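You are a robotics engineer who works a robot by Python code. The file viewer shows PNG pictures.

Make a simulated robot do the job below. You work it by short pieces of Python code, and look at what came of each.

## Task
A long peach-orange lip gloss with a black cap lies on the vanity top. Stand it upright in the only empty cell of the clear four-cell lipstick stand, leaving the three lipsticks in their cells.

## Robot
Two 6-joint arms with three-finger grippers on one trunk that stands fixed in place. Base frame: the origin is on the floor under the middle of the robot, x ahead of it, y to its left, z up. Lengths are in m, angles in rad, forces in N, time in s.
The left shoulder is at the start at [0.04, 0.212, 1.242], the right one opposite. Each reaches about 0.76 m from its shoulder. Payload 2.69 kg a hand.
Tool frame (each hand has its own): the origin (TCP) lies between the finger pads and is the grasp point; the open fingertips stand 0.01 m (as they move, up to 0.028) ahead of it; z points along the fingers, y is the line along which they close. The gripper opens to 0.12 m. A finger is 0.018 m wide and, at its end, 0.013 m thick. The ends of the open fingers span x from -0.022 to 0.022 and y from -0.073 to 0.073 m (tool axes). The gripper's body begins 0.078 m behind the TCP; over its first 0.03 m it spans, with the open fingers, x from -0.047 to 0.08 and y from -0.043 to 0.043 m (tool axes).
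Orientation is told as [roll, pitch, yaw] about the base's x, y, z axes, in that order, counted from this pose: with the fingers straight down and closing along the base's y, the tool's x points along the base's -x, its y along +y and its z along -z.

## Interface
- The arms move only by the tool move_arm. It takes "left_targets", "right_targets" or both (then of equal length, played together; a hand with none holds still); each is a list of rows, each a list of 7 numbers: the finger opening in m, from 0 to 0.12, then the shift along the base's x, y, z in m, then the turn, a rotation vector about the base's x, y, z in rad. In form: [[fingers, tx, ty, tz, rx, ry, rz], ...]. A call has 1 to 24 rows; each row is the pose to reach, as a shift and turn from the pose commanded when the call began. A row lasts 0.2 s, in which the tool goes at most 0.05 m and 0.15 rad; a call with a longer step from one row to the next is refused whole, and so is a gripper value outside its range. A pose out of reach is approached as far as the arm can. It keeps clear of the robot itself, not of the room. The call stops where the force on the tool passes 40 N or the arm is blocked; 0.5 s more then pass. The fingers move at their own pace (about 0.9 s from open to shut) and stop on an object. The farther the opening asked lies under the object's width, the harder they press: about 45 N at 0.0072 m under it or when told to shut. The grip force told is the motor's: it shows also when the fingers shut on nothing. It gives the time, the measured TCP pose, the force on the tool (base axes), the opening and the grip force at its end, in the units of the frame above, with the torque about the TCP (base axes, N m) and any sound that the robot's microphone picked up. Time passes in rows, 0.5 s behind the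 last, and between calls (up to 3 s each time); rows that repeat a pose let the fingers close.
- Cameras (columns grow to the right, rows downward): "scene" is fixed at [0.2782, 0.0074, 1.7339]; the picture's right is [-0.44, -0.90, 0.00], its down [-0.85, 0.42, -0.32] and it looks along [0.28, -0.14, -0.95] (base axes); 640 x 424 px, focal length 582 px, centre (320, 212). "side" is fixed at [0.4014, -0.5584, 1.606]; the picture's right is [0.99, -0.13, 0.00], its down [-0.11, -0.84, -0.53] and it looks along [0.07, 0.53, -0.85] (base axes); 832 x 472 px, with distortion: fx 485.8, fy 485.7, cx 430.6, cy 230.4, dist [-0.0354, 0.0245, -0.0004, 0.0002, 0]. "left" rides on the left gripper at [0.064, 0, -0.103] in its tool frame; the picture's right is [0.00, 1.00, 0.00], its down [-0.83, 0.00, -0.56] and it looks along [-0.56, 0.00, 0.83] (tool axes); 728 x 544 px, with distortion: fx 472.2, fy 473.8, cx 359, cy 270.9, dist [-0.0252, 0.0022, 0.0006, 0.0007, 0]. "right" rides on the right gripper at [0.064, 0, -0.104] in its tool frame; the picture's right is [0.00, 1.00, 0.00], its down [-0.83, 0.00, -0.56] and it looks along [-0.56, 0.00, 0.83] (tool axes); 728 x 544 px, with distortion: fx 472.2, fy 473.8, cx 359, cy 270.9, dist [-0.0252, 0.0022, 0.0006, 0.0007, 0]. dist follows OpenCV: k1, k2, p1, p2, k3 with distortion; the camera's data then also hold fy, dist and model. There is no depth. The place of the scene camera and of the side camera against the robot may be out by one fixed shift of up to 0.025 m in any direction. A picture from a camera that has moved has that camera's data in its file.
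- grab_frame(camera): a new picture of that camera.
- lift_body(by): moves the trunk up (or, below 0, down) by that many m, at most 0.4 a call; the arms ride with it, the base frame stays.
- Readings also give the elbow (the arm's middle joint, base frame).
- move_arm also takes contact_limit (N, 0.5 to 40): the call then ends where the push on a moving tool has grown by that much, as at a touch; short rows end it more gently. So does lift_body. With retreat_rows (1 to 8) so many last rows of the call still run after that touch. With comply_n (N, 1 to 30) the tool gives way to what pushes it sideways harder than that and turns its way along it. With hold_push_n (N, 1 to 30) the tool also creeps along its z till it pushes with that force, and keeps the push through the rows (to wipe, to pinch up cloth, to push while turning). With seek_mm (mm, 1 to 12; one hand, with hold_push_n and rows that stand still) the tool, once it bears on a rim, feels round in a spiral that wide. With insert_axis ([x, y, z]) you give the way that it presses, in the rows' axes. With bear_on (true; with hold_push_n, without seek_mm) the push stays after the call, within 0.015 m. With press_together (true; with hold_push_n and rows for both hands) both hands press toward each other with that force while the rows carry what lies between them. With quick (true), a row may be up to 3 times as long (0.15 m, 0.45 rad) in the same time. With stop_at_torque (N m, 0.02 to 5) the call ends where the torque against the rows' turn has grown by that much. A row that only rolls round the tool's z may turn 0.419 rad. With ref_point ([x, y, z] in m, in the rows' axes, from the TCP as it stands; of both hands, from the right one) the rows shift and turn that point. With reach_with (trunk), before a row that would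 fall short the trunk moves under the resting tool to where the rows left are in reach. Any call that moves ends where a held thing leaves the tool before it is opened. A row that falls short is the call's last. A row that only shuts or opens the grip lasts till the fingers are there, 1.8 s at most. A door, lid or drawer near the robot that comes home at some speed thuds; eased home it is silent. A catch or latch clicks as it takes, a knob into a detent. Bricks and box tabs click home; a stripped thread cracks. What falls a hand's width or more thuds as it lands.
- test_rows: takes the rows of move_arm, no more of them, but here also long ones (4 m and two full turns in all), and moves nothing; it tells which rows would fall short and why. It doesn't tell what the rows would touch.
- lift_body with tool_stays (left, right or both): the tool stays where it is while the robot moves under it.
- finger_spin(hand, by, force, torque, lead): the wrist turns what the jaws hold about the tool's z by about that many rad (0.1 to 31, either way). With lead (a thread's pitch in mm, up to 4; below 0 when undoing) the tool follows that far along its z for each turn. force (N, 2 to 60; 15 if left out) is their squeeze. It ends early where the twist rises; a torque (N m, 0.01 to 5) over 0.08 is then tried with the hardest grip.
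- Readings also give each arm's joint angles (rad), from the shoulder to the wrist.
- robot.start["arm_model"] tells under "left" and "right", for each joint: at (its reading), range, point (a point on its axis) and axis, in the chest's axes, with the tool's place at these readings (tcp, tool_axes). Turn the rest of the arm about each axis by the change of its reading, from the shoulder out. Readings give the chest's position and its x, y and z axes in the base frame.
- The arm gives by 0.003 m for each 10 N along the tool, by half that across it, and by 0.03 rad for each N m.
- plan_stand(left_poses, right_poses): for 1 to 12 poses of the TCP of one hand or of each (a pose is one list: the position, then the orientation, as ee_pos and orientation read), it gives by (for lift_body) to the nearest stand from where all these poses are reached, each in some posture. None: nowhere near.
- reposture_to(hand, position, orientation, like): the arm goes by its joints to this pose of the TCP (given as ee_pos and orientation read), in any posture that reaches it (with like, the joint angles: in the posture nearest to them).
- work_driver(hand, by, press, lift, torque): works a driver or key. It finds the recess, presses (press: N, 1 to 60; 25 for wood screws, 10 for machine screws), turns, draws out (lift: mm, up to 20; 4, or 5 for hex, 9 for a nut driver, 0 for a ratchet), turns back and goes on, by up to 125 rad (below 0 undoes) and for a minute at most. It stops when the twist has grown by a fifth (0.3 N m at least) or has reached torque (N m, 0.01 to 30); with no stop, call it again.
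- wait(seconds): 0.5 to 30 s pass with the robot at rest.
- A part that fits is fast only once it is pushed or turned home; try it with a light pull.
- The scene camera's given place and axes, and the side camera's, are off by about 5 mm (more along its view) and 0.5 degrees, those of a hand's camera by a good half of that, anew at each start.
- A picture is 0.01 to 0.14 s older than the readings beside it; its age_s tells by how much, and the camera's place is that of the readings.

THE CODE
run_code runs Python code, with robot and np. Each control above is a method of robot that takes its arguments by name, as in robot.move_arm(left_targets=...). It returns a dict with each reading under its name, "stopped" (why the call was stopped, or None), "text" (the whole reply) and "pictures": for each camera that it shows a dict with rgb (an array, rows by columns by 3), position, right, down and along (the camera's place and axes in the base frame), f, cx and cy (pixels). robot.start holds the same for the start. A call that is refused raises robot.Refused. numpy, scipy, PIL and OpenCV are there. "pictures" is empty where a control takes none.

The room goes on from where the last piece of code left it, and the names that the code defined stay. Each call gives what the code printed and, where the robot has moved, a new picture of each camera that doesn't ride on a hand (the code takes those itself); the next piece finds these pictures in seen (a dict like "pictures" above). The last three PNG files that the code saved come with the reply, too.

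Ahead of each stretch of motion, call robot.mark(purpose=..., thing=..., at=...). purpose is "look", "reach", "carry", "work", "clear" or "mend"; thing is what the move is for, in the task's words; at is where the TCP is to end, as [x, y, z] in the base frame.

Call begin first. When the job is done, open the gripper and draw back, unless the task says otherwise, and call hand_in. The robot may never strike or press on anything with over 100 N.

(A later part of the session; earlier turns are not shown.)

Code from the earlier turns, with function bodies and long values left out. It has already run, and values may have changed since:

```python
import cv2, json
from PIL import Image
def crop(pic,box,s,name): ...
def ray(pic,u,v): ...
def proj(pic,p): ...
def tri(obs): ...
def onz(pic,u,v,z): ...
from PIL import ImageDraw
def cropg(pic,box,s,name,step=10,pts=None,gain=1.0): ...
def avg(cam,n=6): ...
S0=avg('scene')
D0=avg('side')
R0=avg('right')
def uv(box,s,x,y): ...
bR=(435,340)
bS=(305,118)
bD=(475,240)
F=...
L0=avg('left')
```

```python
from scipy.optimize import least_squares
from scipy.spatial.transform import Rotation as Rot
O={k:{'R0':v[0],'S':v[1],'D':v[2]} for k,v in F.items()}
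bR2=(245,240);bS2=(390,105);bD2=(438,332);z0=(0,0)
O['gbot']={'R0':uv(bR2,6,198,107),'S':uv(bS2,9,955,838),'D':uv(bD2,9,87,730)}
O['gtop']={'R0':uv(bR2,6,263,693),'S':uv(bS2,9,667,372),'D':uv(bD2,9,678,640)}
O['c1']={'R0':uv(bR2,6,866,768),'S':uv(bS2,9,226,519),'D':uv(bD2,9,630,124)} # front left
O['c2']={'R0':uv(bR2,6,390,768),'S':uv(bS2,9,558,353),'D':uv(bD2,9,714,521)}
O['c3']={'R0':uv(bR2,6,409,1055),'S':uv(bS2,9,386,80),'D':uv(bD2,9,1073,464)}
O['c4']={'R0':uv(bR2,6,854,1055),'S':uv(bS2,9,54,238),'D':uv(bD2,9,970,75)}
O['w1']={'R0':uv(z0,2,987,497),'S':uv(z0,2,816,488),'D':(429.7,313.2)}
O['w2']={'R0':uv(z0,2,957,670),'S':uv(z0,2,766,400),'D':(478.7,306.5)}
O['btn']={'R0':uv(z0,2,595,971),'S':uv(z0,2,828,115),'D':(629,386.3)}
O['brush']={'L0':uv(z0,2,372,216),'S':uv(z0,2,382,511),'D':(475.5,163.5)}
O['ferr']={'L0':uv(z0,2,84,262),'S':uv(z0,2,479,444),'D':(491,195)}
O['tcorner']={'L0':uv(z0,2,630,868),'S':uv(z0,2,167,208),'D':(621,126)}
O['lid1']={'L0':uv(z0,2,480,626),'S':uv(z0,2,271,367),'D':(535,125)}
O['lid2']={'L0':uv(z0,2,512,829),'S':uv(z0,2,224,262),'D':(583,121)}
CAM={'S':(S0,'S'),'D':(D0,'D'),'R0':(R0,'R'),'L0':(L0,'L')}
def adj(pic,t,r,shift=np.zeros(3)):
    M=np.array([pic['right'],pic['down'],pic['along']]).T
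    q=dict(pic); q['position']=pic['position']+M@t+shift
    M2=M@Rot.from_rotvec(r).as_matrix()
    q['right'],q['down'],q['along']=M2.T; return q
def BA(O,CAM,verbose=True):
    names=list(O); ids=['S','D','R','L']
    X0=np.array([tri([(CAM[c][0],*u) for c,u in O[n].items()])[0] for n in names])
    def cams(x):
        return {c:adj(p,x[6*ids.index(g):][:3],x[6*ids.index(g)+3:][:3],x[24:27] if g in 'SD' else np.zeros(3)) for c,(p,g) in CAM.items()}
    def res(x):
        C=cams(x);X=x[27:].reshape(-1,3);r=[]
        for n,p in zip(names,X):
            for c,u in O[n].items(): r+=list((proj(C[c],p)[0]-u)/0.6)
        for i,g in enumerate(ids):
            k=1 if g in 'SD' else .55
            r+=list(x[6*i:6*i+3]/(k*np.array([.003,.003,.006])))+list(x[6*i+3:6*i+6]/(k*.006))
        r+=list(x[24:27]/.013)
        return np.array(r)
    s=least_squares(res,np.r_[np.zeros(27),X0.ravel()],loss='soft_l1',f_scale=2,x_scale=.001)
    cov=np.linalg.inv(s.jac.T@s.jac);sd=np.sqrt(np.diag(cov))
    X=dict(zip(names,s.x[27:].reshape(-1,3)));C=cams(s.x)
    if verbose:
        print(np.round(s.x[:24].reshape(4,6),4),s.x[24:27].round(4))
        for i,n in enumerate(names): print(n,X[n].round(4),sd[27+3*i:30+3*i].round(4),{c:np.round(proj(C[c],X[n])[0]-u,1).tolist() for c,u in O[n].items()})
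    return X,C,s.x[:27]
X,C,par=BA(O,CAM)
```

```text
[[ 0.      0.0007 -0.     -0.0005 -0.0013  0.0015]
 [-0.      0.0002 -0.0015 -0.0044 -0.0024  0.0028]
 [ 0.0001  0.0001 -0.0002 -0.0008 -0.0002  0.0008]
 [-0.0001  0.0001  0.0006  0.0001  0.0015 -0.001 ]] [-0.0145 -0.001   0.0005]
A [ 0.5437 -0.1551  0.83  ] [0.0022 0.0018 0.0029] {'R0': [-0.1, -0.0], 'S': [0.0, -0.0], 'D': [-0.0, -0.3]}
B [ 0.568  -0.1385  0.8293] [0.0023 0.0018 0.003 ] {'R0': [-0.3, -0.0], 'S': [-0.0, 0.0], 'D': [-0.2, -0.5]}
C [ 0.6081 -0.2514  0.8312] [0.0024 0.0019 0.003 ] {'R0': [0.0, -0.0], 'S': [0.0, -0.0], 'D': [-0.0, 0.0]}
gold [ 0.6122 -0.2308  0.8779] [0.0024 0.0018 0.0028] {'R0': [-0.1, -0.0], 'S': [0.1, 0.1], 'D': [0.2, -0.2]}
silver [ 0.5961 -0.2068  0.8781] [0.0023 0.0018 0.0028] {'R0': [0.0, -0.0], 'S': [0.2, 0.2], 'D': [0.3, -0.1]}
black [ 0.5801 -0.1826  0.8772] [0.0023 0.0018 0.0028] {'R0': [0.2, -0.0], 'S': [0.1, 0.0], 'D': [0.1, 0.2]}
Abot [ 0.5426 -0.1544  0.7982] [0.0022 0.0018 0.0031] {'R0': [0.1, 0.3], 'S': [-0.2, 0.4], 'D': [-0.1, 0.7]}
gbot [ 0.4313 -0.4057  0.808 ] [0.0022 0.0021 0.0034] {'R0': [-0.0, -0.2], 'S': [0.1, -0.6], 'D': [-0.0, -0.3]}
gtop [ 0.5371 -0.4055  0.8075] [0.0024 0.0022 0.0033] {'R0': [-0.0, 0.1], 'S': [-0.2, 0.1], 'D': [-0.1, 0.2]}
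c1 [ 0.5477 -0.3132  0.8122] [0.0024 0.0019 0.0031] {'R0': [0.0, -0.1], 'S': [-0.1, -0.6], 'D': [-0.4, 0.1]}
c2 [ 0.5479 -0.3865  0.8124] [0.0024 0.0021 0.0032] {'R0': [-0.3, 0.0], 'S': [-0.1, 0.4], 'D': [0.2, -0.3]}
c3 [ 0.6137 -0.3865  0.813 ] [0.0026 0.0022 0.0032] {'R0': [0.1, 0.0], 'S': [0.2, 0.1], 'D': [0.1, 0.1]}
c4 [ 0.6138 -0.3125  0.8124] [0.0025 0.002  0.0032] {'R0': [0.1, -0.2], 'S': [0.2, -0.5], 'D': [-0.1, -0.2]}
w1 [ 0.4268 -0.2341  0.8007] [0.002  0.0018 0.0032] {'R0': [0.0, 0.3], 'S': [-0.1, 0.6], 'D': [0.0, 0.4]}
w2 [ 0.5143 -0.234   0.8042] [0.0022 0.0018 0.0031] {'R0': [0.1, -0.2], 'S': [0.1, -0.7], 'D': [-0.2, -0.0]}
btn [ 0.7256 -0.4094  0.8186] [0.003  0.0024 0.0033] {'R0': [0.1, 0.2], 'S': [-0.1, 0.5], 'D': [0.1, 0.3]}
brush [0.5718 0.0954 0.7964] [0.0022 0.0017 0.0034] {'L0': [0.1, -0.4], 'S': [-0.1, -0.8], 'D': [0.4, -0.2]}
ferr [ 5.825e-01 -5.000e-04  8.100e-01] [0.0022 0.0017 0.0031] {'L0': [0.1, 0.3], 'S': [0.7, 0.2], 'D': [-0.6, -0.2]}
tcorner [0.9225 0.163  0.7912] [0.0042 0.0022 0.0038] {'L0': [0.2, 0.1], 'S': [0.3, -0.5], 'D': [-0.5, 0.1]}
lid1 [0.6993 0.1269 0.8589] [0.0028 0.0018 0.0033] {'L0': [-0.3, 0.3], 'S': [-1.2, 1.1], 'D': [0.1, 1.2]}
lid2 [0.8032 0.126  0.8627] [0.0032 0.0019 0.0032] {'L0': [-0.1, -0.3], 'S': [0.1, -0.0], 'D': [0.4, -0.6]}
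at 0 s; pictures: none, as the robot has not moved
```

```python
AM=robot.start['arm_model']['right']
q0=np.array(AM['at']);rng=np.array(AM['range']);PT=np.array(AM['point']);AX=np.array(AM['axis'])
def fk(q,ch=1.242,pts=False):
    R=np.eye(3);t=np.zeros(3);out=[]
    for i in range(7):
        out.append(R@PT[i]+t)
        if i==2: continue
        Ri=Rot.from_rotvec(AX[i]/np.linalg.norm(AX[i])*(q[i]-q0[i])).as_matrix()
        t=t+R@(PT[i]-Ri@PT[i]);R=R@Ri
    c=np.array([.001,-.0005,ch])
    p=R@np.array(AM['tcp'])+t+c;M=R@np.array(AM['tool_axes']).T
    return (p,M,np.array(out)+c) if pts else (p,M)
idx=[0,1,3,4,5,6]
def ik(p,M,qs,ch):
    def f(x):
        q=np.zeros(7);q[idx]=x;a,b=fk(q,ch)
        return np.r_[a-p,.2*Rot.from_matrix(b@M.T).as_rotvec()]
    s=least_squares(f,np.clip(np.array(qs)[idx],rng[idx,0]+1e-4,rng[idx,1]-1e-4),bounds=(rng[idx,0],rng[idx,1]),max_nfev=60)
    q=np.zeros(7);q[idx]=s.x;return q,np.linalg.norm(s.fun)
def allik(p,M,ch,n=16):
    out=[];g=np.random.default_rng(0)
    for _ in range(n):
        q,e=ik(p,M,g.uniform(rng[:,0],rng[:,1]),ch)
        if e<1e-4 and not any(np.abs(q-o).max()<.02 for o in out): out.append(q)
    return out
M0=np.diag([-1.,1,-1])
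def ori(M): return Rot.from_matrix(M@M0.T).as_euler('xyz')
def mat(o): return Rot.from_euler('xyz',o).as_matrix()@M0
def Mplace(az,dn=0,up=True):
    z=np.array([np.cos(az)*np.cos(dn),np.sin(az)*np.cos(dn),-np.sin(dn)]);y=np.array([np.sin(az),-np.cos(az),0])*(1 if up else -1)
    return np.array([np.cross(y,z),y,z]).T
cell=np.array([.5639,-.1588])
for ch in (1.18,1.14,1.10):
    print('ch',ch)
    for yaw in (0,np.pi):
        for q in allik(np.array([.515,-.4056,.828]),mat([0,0,yaw]),ch,10): print(' pick',round(yaw,2),q.round(2),fk(q,ch,1)[2][3].round(3))
    for az in (0,-30,-50):
        M=Mplace(np.radians(az))
        for q in allik(np.r_[cell,.888]-.02*M[:,2],M,ch,10): print(' place',az,q.round(2),fk(q,ch,1)[2][[3,5]].round(3).tolist())
print(proj(C['S'],R0['position']),proj(C['D'],R0['position']))
print('spray',tri([(C['L0'],*uv(z0,2,1108,229)),(C['D'],457,77)]))
cropg(D0,(220,190,400,410),5,'a.png',step=20,pts=proj(C['D'],[R0['position'],robot.start['right_ee_pos']]),gain=1.4)
cropg(S0,(480,140,640,310),6,'b.png',step=20,pts=proj(C['S'],[R0['position'],robot.start['right_ee_pos']]),gain=1.4)
```

```text
ch 1.18
 pick 0 [ 1.05  0.38  0.    0.51  0.19 -1.6  -0.33] [ 0.29  -0.322  1.069]
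 pick 3.14 [ 1.05  0.38  0.    0.51  0.19 -1.6   2.81] [ 0.29  -0.322  1.069]
ch 1.14
 pick 0 [ 1.05  0.4   0.    0.68  0.2  -1.76 -0.31] [ 0.289 -0.327  1.03 ]
 pick 3.14 [ 1.05  0.4   0.    0.68  0.2  -1.76  2.83] [ 0.289 -0.327  1.03 ]
 place 0 [ 0.06 -0.2   0.    1.77 -0.05 -0.25  2.99] [[0.085, -0.155, 0.855], [0.323, -0.159, 0.888]]
ch 1.1
 pick 0 [ 1.09  0.41  0.    0.76  0.19 -1.88 -0.31] [ 0.292 -0.329  1.001]
 pick 3.14 [ 1.09  0.41  0.    0.76  0.19 -1.88  2.83] [ 0.292 -0.329  1.001]
[[628.50996741 278.3408188 ]] [[261.29958845 315.67356322]]
spray (array([0.5684781 , 0.33255687, 0.82998177]), [0.0001, 0.0001])
at 0 s; pictures: a.png, b.png
```

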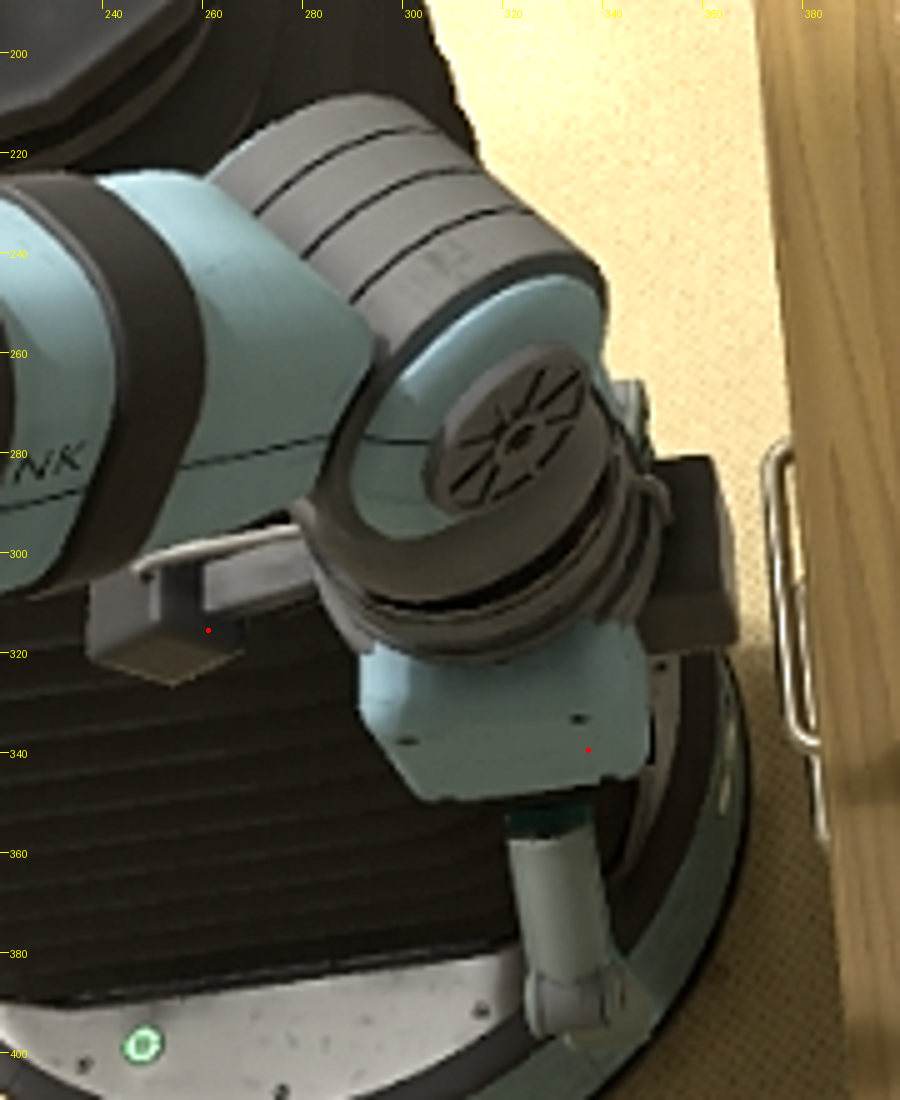

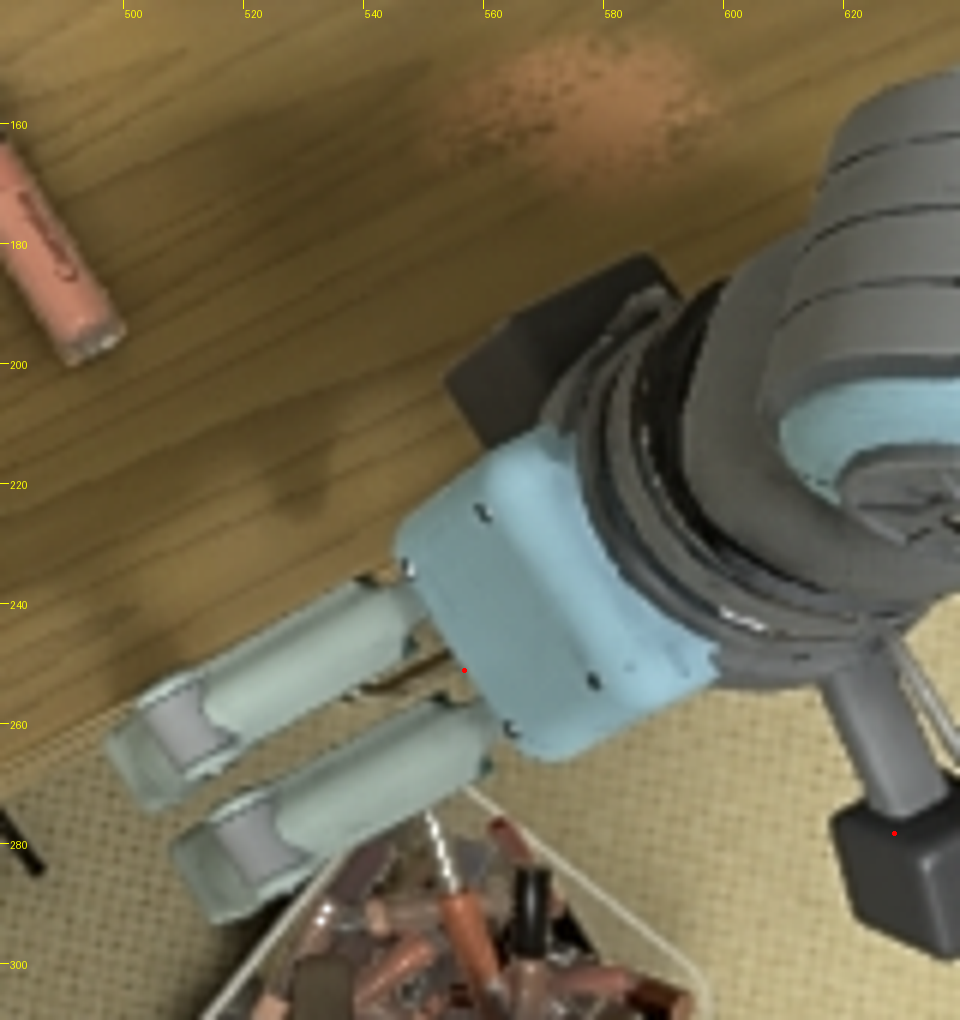

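```python
for up in (True,False):
  for ch in (1.2,1.16,1.12,1.08):
    for az in (0,10,20,30,45,60):
        M=Mplace(np.radians(az),0,up);p=np.r_[cell,.90]-.02*M[:,2]
        for q in allik(p,M,ch,10): print(up,ch,az,q.round(2),fk(q,ch,1)[2][[3,5]].round(3).tolist())
for up in (True,False):
    for az in (-10,0,10,15,20,30,45):
        M=Mplace(np.radians(az),0,up);p=np.r_[cell,.90]-.02*M[:,2]
        print(up,az,robot.plan_stand(right_poses=[list(map(float,np.r_[p,ori(M)]))])['text'])
```

```text
True 1.2 10 [ 0.06 -0.04  0.    1.58 -2.01  0.19 -1.16] [[0.087, -0.201, 0.909], [0.327, -0.2, 0.9]]
True 1.2 20 [ 0.1   0.09  0.    1.53  1.49 -0.36  1.75] [[0.098, -0.238, 0.912], [0.338, -0.241, 0.9]]
True 1.2 20 [ 0.1   0.09  0.    1.53 -1.66  0.36 -1.39] [[0.098, -0.238, 0.912], [0.338, -0.241, 0.9]]
True 1.2 30 [ 0.17  0.19  0.    1.43 -1.43  0.55 -1.52] [[0.116, -0.267, 0.921], [0.356, -0.279, 0.9]]
True 1.2 45 [ 0.34  0.28  0.    1.15 -1.25  0.9  -1.66] [[0.16, -0.294, 0.944], [0.394, -0.329, 0.9]]
True 1.2 60 [ 0.65  0.31  0.    0.59 -1.24  1.33 -1.88] [[0.233, -0.302, 0.996], [0.444, -0.367, 0.9]]
True 1.16 0 [ 0.06 -0.19  0.    1.74 -0.05 -0.22  3.  ] [[0.084, -0.156, 0.874], [0.323, -0.159, 0.9]]
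True 1.16 10 [ 0.07 -0.04  0.    1.74 -2.53  0.3  -0.63] [[0.089, -0.2, 0.87], [0.327, -0.2, 0.9]]
True 1.16 20 [ 0.11  0.1   0.    1.69  1.1  -0.4   2.18] [[0.099, -0.241, 0.873], [0.338, -0.241, 0.9]]
True 1.16 20 [ 0.11  0.1   0.    1.69 -2.04  0.4  -0.96] [[0.099, -0.241, 0.873], [0.338, -0.241, 0.9]]
True 1.16 30 [ 0.17  0.21  0.    1.59 -1.67  0.55 -1.21] [[0.116, -0.274, 0.882], [0.356, -0.279, 0.9]]
True 1.16 45 [ 0.32  0.31  0.    1.33 -1.35  0.86 -1.45] [[0.155, -0.303, 0.904], [0.394, -0.329, 0.9]]
True 1.16 60 [ 0.57  0.34  0.    0.9   1.88 -1.26  1.5 ] [[0.214, -0.31, 0.943], [0.444, -0.367, 0.9]]
True 1.16 60 [ 0.57  0.34  0.    0.9  -1.26  1.26 -1.64] [[0.214, -0.31, 0.943], [0.444, -0.367, 0.9]]
True 1.12 10 [ 0.1  -0.05  0.    1.88 -2.74  0.44 -0.42] [[0.097, -0.198, 0.831], [0.327, -0.2, 0.9]]
True 1.12 20 [ 0.13  0.11  0.    1.83 -2.31  0.5  -0.65] [[0.107, -0.245, 0.835], [0.338, -0.241, 0.9]]
True 1.12 30 [ 0.19  0.24  0.    1.73 -1.89  0.58 -0.92] [[0.122, -0.281, 0.845], [0.356, -0.279, 0.9]]
True 1.12 45 [ 0.33  0.35  0.    1.48 -1.45  0.84 -1.24] [[0.156, -0.312, 0.868], [0.394, -0.329, 0.9]]
True 1.12 60 [ 0.55  0.37  0.    1.09 -1.29  1.22 -1.46] [[0.208, -0.318, 0.902], [0.444, -0.367, 0.9]]
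True 1.08 10 [ 0.15 -0.05  0.    1.99 -2.84  0.6  -0.3 ] [[0.111, -0.197, 0.795], [0.327, -0.2, 0.9]]
True 1.08 20 [ 0.18  0.12  0.    1.94 -2.47  0.62 -0.45] [[0.12, -0.249, 0.799], [0.338, -0.241, 0.9]]
True 1.08 30 [ 0.23  0.26  0.    1.84 -2.06  0.65 -0.68] [[0.133, -0.289, 0.811], [0.356, -0.279, 0.9]]
True 1.08 45 [ 0.36  0.38  0.    1.59 -1.55  0.85 -1.05] [[0.163, -0.321, 0.835], [0.394, -0.329, 0.9]]
True 1.08 60 [ 0.57  0.4   0.    1.23 -1.33  1.19 -1.3 ] [[0.209, -0.326, 0.867], [0.444, -0.367, 0.9]]
False 1.2 0 [ 0.05 -0.17  0.    1.58 -0.15 -0.06 -0.02] [[0.083, -0.163, 0.913], [0.323, -0.159, 0.9]]
False 1.2 10 [ 0.06 -0.04  0.    1.58 -2.01  0.19  1.98] [[0.087, -0.202, 0.909], [0.327, -0.201, 0.9]]
False 1.2 10 [ 0.06 -0.04  0.    1.58  1.13 -0.19 -1.16] [[0.087, -0.202, 0.909], [0.327, -0.201, 0.9]]
False 1.2 20 [ 0.1   0.09  0.    1.53 -1.65  0.36  1.75] [[0.098, -0.238, 0.912], [0.338, -0.241, 0.9]]
False 1.2 20 [ 0.1   0.09  0.    1.53  1.49 -0.36 -1.39] [[0.098, -0.238, 0.912], [0.338, -0.241, 0.9]]
False 1.2 30 [ 0.17  0.19  0.    1.43 -1.43  0.55  1.62] [[0.117, -0.267, 0.921], [0.356, -0.279, 0.9]]
False 1.2 30 [ 0.17  0.19  0.    1.43  1.71 -0.55 -1.52] [[0.117, -0.267, 0.921], [0.356, -0.279, 0.9]]
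False 1.2 45 [ 0.34  0.28  0.    1.15 -1.25  0.9   1.48] [[0.16, -0.294, 0.944], [0.394, -0.329, 0.9]]
False 1.2 45 [ 0.34  0.28  0.    1.15  1.89 -0.9  -1.66] [[0.16, -0.294, 0.944], [0.394, -0.329, 0.9]]
False 1.2 60 [ 0.66  0.31  0.    0.58 -1.24  1.33  1.26] [[0.233, -0.302, 0.996], [0.444, -0.367, 0.9]]
False 1.2 60 [ 0.66  0.31  0.    0.58  1.9  -1.33 -1.88] [[0.233, -0.302, 0.996], [0.444, -0.367, 0.9]]
False 1.16 0 [ 0.06 -0.19  0.    1.74 -0.05 -0.22 -0.14] [[0.084, -0.156, 0.874], [0.323, -0.159, 0.9]]
False 1.16 10 [ 0.07 -0.04  0.    1.74 -2.53  0.3   2.51] [[0.089, -0.2, 0.87], [0.327, -0.201, 0.9]]
False 1.16 10 [ 0.07 -0.04  0.    1.74  0.61 -0.3  -0.63] [[0.089, -0.2, 0.87], [0.327, -0.201, 0.9]]
False 1.16 20 [ 0.11  0.1   0.    1.69 -2.04  0.4   2.18] [[0.099, -0.241, 0.873], [0.338, -0.241, 0.9]]
False 1.16 20 [ 0.11  0.1   0.    1.69  1.1  -0.4  -0.96] [[0.099, -0.241, 0.873], [0.338, -0.241, 0.9]]
False 1.16 30 [ 0.17  0.21  0.    1.59 -1.67  0.55  1.93] [[0.116, -0.274, 0.882], [0.356, -0.279, 0.9]]
False 1.16 30 [ 0.17  0.21  0.    1.59  1.47 -0.55 -1.21] [[0.116, -0.274, 0.882], [0.356, -0.279, 0.9]]
False 1.16 45 [ 0.32  0.31  0.    1.33 -1.35  0.86  1.69] [[0.155, -0.303, 0.904], [0.394, -0.329, 0.9]]
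False 1.16 45 [ 0.32  0.31  0.    1.33  1.79 -0.86 -1.45] [[0.155, -0.303, 0.904], [0.394, -0.329, 0.9]]
False 1.16 60 [ 0.57  0.34  0.    0.9  -1.26  1.26  1.5 ] [[0.214, -0.31, 0.943], [0.444, -0.367, 0.9]]
False 1.16 60 [ 0.57  0.34  0.    0.9   1.88 -1.26 -1.64] [[0.214, -0.31, 0.943], [0.444, -0.367, 0.9]]
False 1.12 0 [ 0.08 -0.22  0.    1.87 -0.05 -0.38 -0.17] [[0.092, -0.149, 0.837], [0.323, -0.159, 0.9]]
False 1.12 10 [ 0.1  -0.05  0.    1.88  0.4  -0.45 -0.42] [[0.097, -0.198, 0.831], [0.327, -0.201, 0.9]]
False 1.12 10 [ 0.1  -0.05  0.    1.88 -2.74  0.44  2.73] [[0.097, -0.199, 0.831], [0.327, -0.201, 0.9]]
False 1.12 20 [ 0.13  0.11  0.    1.83 -2.31  0.5   2.49] [[0.107, -0.245, 0.835], [0.338, -0.241, 0.9]]
False 1.12 20 [ 0.13  0.11  0.    1.83  0.83 -0.5  -0.65] [[0.107, -0.245, 0.835], [0.338, -0.241, 0.9]]
False 1.12 30 [ 0.19  0.24  0.    1.73 -1.89  0.58  2.22] [[0.122, -0.281, 0.845], [0.356, -0.279, 0.9]]
False 1.12 30 [ 0.19  0.24  0.    1.73  1.25 -0.58 -0.92] [[0.122, -0.281, 0.845], [0.356, -0.279, 0.9]]
False 1.12 45 [ 0.33  0.35  0.    1.48 -1.45  0.84  1.9 ] [[0.156, -0.312, 0.868], [0.394, -0.329, 0.9]]
False 1.12 45 [ 0.33  0.35  0.    1.48  1.69 -0.84 -1.24] [[0.156, -0.312, 0.868], [0.394, -0.329, 0.9]]
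False 1.12 60 [ 0.55  0.37  0.    1.09 -1.29  1.22  1.68] [[0.208, -0.318, 0.902], [0.444, -0.367, 0.9]]
False 1.12 60 [ 0.55  0.37  0.    1.09  1.85 -1.22 -1.46] [[0.208, -0.318, 0.902], [0.444, -0.367, 0.9]]
False 1.08 0 [ 0.13 -0.24  0.    1.99 -0.06 -0.54 -0.19] [[0.105, -0.142, 0.802], [0.323, -0.159, 0.9]]
False 1.08 10 [ 0.15 -0.05  0.    1.99  0.3  -0.6  -0.3 ] [[0.111, -0.197, 0.795], [0.327, -0.201, 0.9]]
False 1.08 10 [ 0.15 -0.05  0.    1.99 -2.84  0.6   2.84] [[0.111, -0.197, 0.795], [0.327, -0.201, 0.9]]
False 1.08 20 [ 0.18  0.12  0.    1.94  0.67 -0.62 -0.45] [[0.12, -0.249, 0.799], [0.338, -0.241, 0.9]]
False 1.08 20 [ 0.18  0.12  0.    1.94 -2.47  0.62  2.7 ] [[0.12, -0.249, 0.799], [0.338, -0.241, 0.9]]
False 1.08 30 [ 0.23  0.26  0.    1.84  1.08 -0.65 -0.68] [[0.133, -0.289, 0.811], [0.356, -0.279, 0.9]]
False 1.08 30 [ 0.23  0.26  0.    1.84 -2.06  0.65  2.46] [[0.133, -0.289, 0.811], [0.356, -0.279, 0.9]]
False 1.08 45 [ 0.36  0.38  0.    1.59 -1.55  0.85  2.09] [[0.163, -0.321, 0.835], [0.394, -0.329, 0.9]]
False 1.08 45 [ 0.36  0.38  0.    1.59  1.59 -0.85 -1.05] [[0.163, -0.321, 0.835], [0.394, -0.329, 0.9]]
False 1.08 60 [ 0.57  0.4   0.    1.23 -1.33  1.19  1.84] [[0.209, -0.326, 0.867], [0.444, -0.367, 0.9]]
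False 1.08 60 [ 0.57  0.4   0.    1.23  1.81 -1.19 -1.3 ] [[0.209, -0.326, 0.867], [0.444, -0.367, 0.9]]
solution.py:74: UserWarning: Gimbal lock detected. Setting third angle to zero since it is not possible to uniquely determine all angles.
True -10 by: None
True 0 by: 0.0
True 10 by: -0.1
True 15 by: -0.1
True 20 by: -0.1
True 30 by: -0.1
True 45 by: -0.2
False -10 by: None
False 0 by: 0.0
False 10 by: -0.1
False 15 by: -0.1
False 20 by: -0.1
False 30 by: -0.1
False 45 by: -0.2
at 0 s; pictures: scene, side
```

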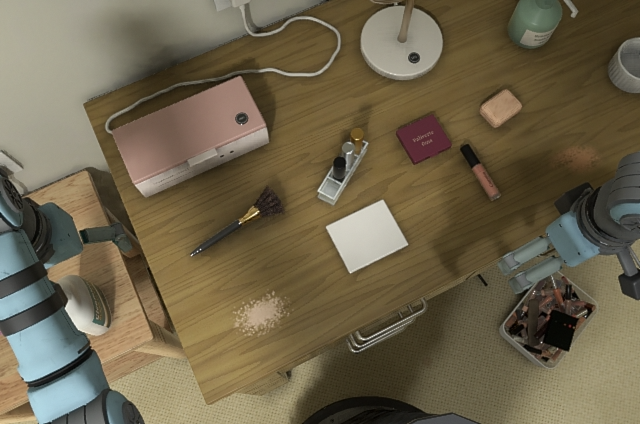

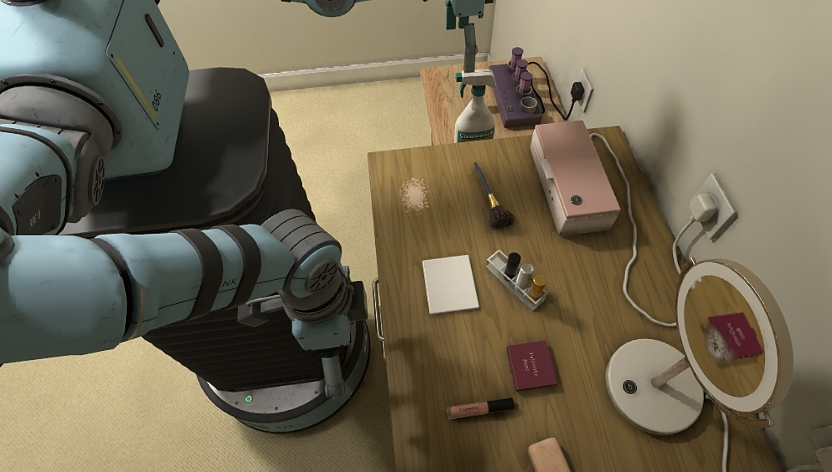

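```python
Mpick=mat([0,0,np.pi])
ppre=np.array([.522,-.4056,.965])
qpre,e=ik(ppre,Mpick,[1.05,.4,0,.7,.2,-1.8,2.8],1.242);print(qpre.round(3),e)
for t in np.linspace(0,1,11):
    p,M,J=fk(q0+(qpre-q0)*t,1.242,1);print(round(t,1),p.round(3),M[:,2].round(2),'cam',(p+M@[.08,0,-.115]).round(3),'elb',J[3].round(2))
p0=np.array(robot.start['right_ee_pos'])
for sg in (1,-1):
    rows=[[.06,*((ppre-p0)*t),0,0,sg*np.pi*t] for t in np.linspace(0,1,23)[1:]]
    print(sg,robot.test_rows(right_targets=np.array(rows).tolist())['text'])
# mirror
for z in (1.0,1.05,1.1,1.15,1.2): print(z,onz(C['D'],678,320,z).round(3),onz(C['D'],790,350,z).round(3),onz(C['D'],690,262,z).round(3),onz(C['D'],765,420,z).round(3))
print(tri([(C['S'],385,3),(C['D'],680,305)]))
```

```text
[ 1.135  0.397  0.     0.658  0.169 -1.819  2.82 ] 9.261586209966004e-09
0.0 [ 0.297 -0.342  1.022] [-0.  0. -1.] cam [ 0.217 -0.342  1.137] elb [ 0.14 -0.44  1.4 ]
0.1 [ 0.36  -0.401  1.055] [ 0.24 -0.06 -0.97] cam [ 0.259 -0.371  1.147] elb [ 0.11 -0.47  1.37]
0.2 [ 0.399 -0.469  1.087] [ 0.41 -0.14 -0.9 ] cam [ 0.297 -0.405  1.158] elb [ 0.08 -0.49  1.33]
0.3 [ 0.417 -0.535  1.105] [ 0.5  -0.23 -0.83] cam [ 0.331 -0.443  1.166] elb [ 0.07 -0.5   1.28]
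0.4 [ 0.422 -0.591  1.102] [ 0.52 -0.3  -0.8 ] cam [ 0.363 -0.481  1.166] elb [ 0.07 -0.51  1.23]
0.5 [ 0.424 -0.626  1.076] [ 0.49 -0.33 -0.8 ] cam [ 0.396 -0.514  1.157] elb [ 0.09 -0.5   1.19]
0.6 [ 0.432 -0.632  1.037] [ 0.43 -0.31 -0.85] cam [ 0.433 -0.535  1.138] elb [ 0.12 -0.48  1.15]
0.7 [ 0.45  -0.608  0.995] [ 0.35 -0.24 -0.91] cam [ 0.475 -0.537  1.113] elb [ 0.17 -0.45  1.13]
0.8 [ 0.475 -0.556  0.964] [ 0.25 -0.14 -0.96] cam [ 0.521 -0.515  1.09 ] elb [ 0.21 -0.42  1.12]
0.9 [ 0.502 -0.485  0.953] [ 0.13 -0.05 -0.99] cam [ 0.566 -0.47   1.077] elb [ 0.26 -0.37  1.13]
1.0 [ 0.522 -0.406  0.965] [-0. -0. -1.] cam [ 0.602 -0.406  1.08 ] elb [ 0.3  -0.33  1.15]
1 right hand would fall short: row 11, 12, 13, 14, 15, 16, 17, 18, 19, 20, 21, 22 (row 11: joint 2 at its end (1 is at the shoulder); short by 0.005 m and 0.052 rad; another posture of the arm reaches the last pose; with reach_with the robot looks for a place from which the rows are in reach)
-1 right hand would fall short: row 11, 12, 13, 14, 15, 16, 17, 18, 19, 20, 21, 22 (row 11: joint 2 at its end (1 is at the shoulder); short by 0.005 m and 0.052 rad; another posture of the arm reaches the last pose; with reach_with the robot looks for a place from which the rows are in reach)
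1.0 [ 0.742 -0.37   1.   ] [ 0.87  -0.429  1.   ] [ 0.794 -0.289  1.   ] [ 0.795 -0.505  1.   ]
1.05 [ 0.713 -0.385  1.05 ] [ 0.83 -0.44  1.05] [ 0.761 -0.311  1.05 ] [ 0.762 -0.509  1.05 ]
1.1 [ 0.684 -0.401  1.1  ] [ 0.79  -0.451  1.1  ] [ 0.727 -0.333  1.1  ] [ 0.728 -0.514  1.1  ]
1.15 [ 0.655 -0.417  1.15 ] [ 0.75  -0.461  1.15 ] [ 0.694 -0.356  1.15 ] [ 0.694 -0.519  1.15 ]
1.2 [ 0.625 -0.432  1.2  ] [ 0.711 -0.472  1.2  ] [ 0.66  -0.378  1.2  ] [ 0.661 -0.523  1.2  ]
(array([ 0.75618804, -0.3448495 ,  0.9818541 ]), [0.0072, 0.0072])
at 0 s; pictures: scene, side
```

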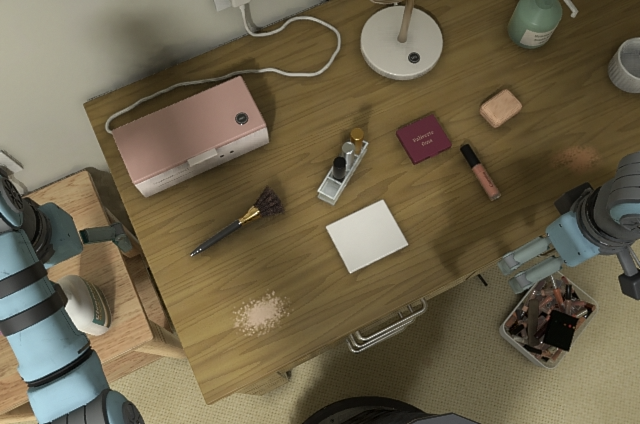

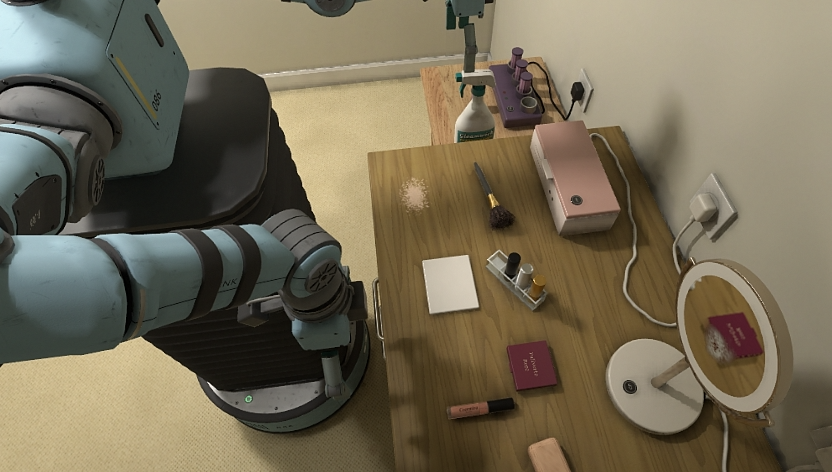

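```python
print('bottle base front',onz(C['S'],535,48,.80).round(3),onz(C['R0'],85,430,.80).round(3))
for z in (.8,.9,.93,.96,1.0): print(z,'nozzle',onz(C['S'],573,14,z).round(3),'cup',onz(C['S'],620,65,z).round(3))
cropg(S0,(480,0,640,110),6,'b.png',step=20,gain=1.4)
ppre=np.array([.524,-.4056,.99])
qpre,e=ik(ppre,Mpick,[1.05,.4,0,.7,.2,-1.8,2.8],1.242);print(qpre.round(3),e)
for ch in (1.17,1.16,1.15,1.14):
    print(ch,ik(np.array([.529,-.4056,.828]),Mpick,qpre,ch))
```

```text
bottle base front [ 0.652 -0.631  0.8  ] [ 0.656 -0.636  0.8  ]
0.8 nozzle [ 0.684 -0.736  0.8  ] cup [ 0.552 -0.751  0.8  ]
0.9 nozzle [ 0.639 -0.657  0.9  ] cup [ 0.521 -0.67   0.9  ]
0.93 nozzle [ 0.625 -0.633  0.93 ] cup [ 0.512 -0.645  0.93 ]
0.96 nozzle [ 0.612 -0.609  0.96 ] cup [ 0.503 -0.621  0.96 ]
1.0 nozzle [ 0.594 -0.577  1.   ] cup [ 0.49  -0.589  1.   ]
[ 1.184  0.398  0.     0.662  0.153 -1.871  2.816] 1.0296115427748605e-11
1.17 (array([ 1.22399177,  0.36797153,  0.        ,  0.2097543 ,  0.12316159,
       -1.44625209,  2.77973523]), np.float64(0.0028091716185658705))
1.16 (array([ 1.24386481,  0.36958523,  0.        ,  0.20980048,  0.11666197,
       -1.4704761 ,  2.77889974]), np.float64(0.001326105918175782))
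1.15 (array([ 1.25168356,  0.37150633,  0.        ,  0.2349226 ,  0.11429088,
       -1.50781631,  2.78015505]), np.float64(3.356143593887188e-09))
1.14 (array([ 1.20268557,  0.37631531,  0.        ,  0.37712547,  0.13262589,
       -1.60356495,  2.79285385]), np.float64(1.1964663939215847e-08))
at 0 s; pictures: b.png
```

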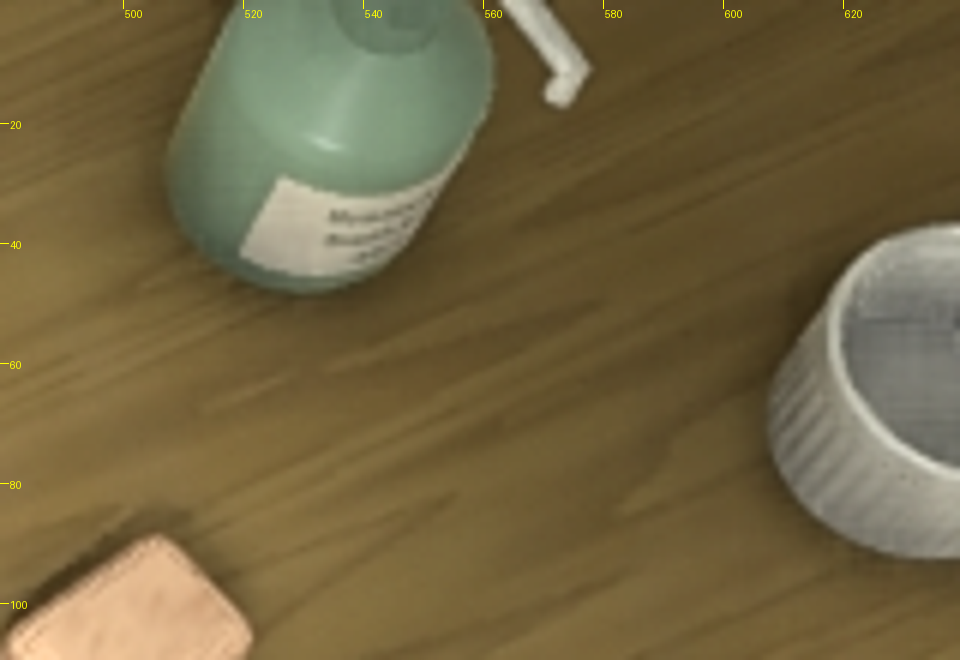

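```python
robot.mark(purpose='reach',thing='peach-orange lip gloss',at=[.527,-.4056,.83])
r=robot.reposture_to(hand='right',position=ppre.tolist(),orientation=[0,0,float(np.pi)],like=qpre.tolist())
print(r['text'])
R1=avg('right');r1=r
cropg(R1,(0,0,728,544),2,'a.png',step=50,pts=proj(R1,list(X.values())))
```

```text
clock: 3.1
left_ee_pos: [0.5531, 0.2124, 1.0201]
left_orientation: [0.002, -0.001, 0.0]
left_ft_force: [-0.7, -0.1, 0.9]
left_torque: [-0.01, 0.0, -0.03]
left_gripper_width: 0.1198
left_grip_force: 0.0
left_joint angles: [1.211, 0.0, 0.0, 0.796, 0.0, -2.007, 0.0]
left_elbow: [0.3231, 0.2106, 1.1628]
right_ee_pos: [0.5248, -0.4054, 0.9901]
right_orientation: [0.004, -0.004, -3.14]
right_ft_force: [0.1, 0.9, 1.0]
right_torque: [0.05, 0.0, -0.04]
right_gripper_width: 0.1199
right_grip_force: 0.1
right_joint angles: [1.196, 0.394, 0.0, 0.648, 0.143, -1.868, 2.812]
right_elbow: [0.303, -0.325, 1.1665]
trunk travel left (down, up): [-0.369, 0.129]
chest position: [0.0012, -0.0006, 1.2421]
chest axes: [[1.0, 0.0, -0.0003], [0.0, 1.0, 0.0001], [0.0003, -0.0001, 1.0]]
at 3 s; pictures: scene, side, a.png
```

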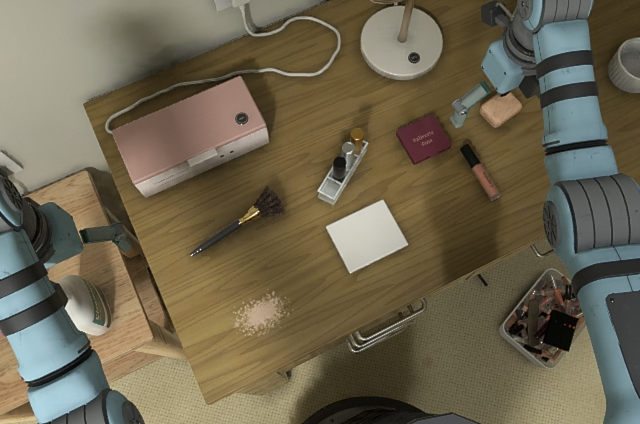

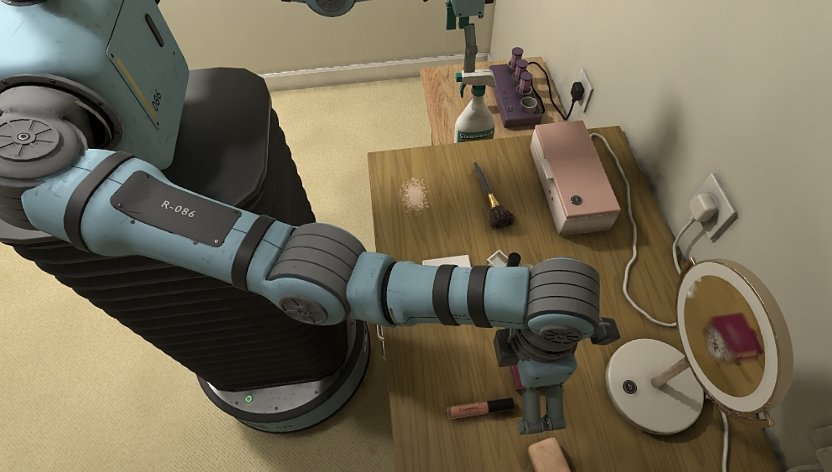

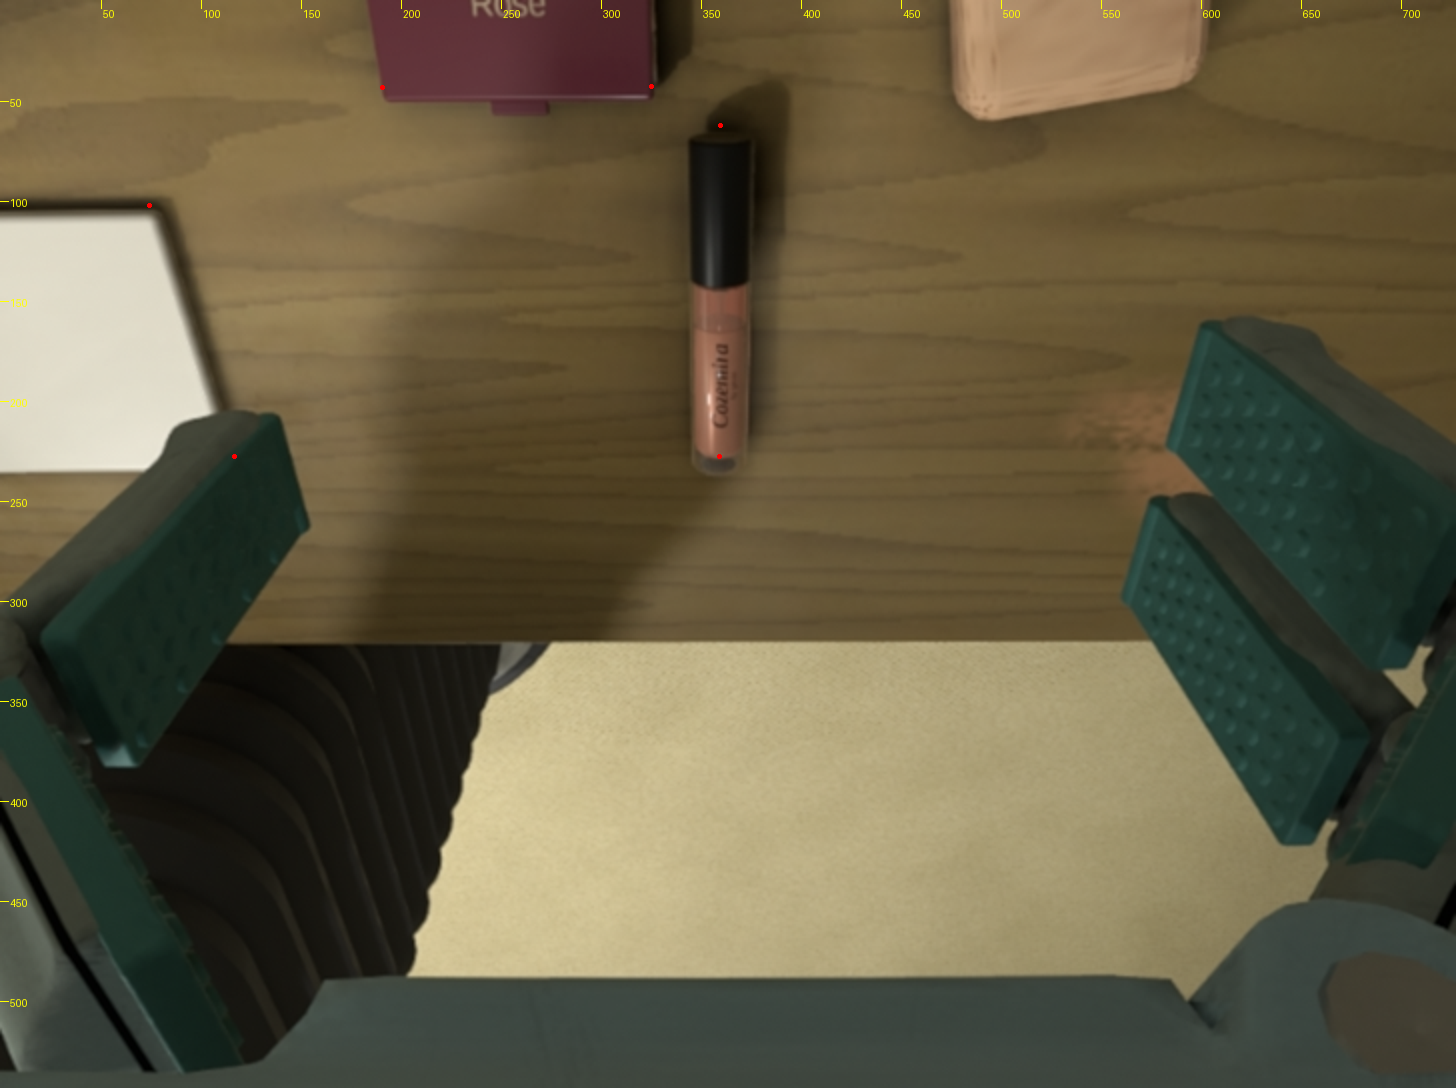

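```python
r=robot.lift_body(by=-0.105)
print(r['text'])
R2=avg('right');r2=r
cropg(R1,(170,20,400,250),5,'a.png',step=20,gain=1.5)
cropg(R2,(0,0,728,544),2,'b.png',step=50,gain=1.3)
cropg(R2,(300,70,420,360),4,'c.png',step=20,gain=1.8)
```

```text
clock: 4.9
left_ee_pos: [0.5518, 0.2126, 0.9168]
left_orientation: [0.002, -0.001, 0.0]
left_ft_force: [0.6, -0.2, -0.1]
left_torque: [-0.01, -0.04, 0.01]
left_gripper_width: 0.1198
left_grip_force: 0.1
left_joint angles: [1.215, 0.0, 0.0, 0.792, 0.0, -2.009, 0.0]
left_elbow: [0.3249, 0.2109, 1.0608]
right_ee_pos: [0.5251, -0.4065, 0.8857]
right_orientation: [0.002, -0.002, -3.138]
right_ft_force: [-1.5, 0.0, -0.1]
right_torque: [0.0, -0.03, 0.04]
right_gripper_width: 0.1199
right_grip_force: 0.1
right_joint angles: [1.196, 0.396, 0.0, 0.646, 0.145, -1.868, 2.81]
right_elbow: [0.3016, -0.3247, 1.0624]
trunk travel left (down, up): [-0.264, 0.234]
chest position: [0.0004, -0.0011, 1.1373]
chest axes: [[1.0, 0.0, 0.0001], [0.0, 1.0, 0.0], [-0.0001, 0.0, 1.0]]
at 5 s; pictures: scene, side, a.png, b.png, c.png
```

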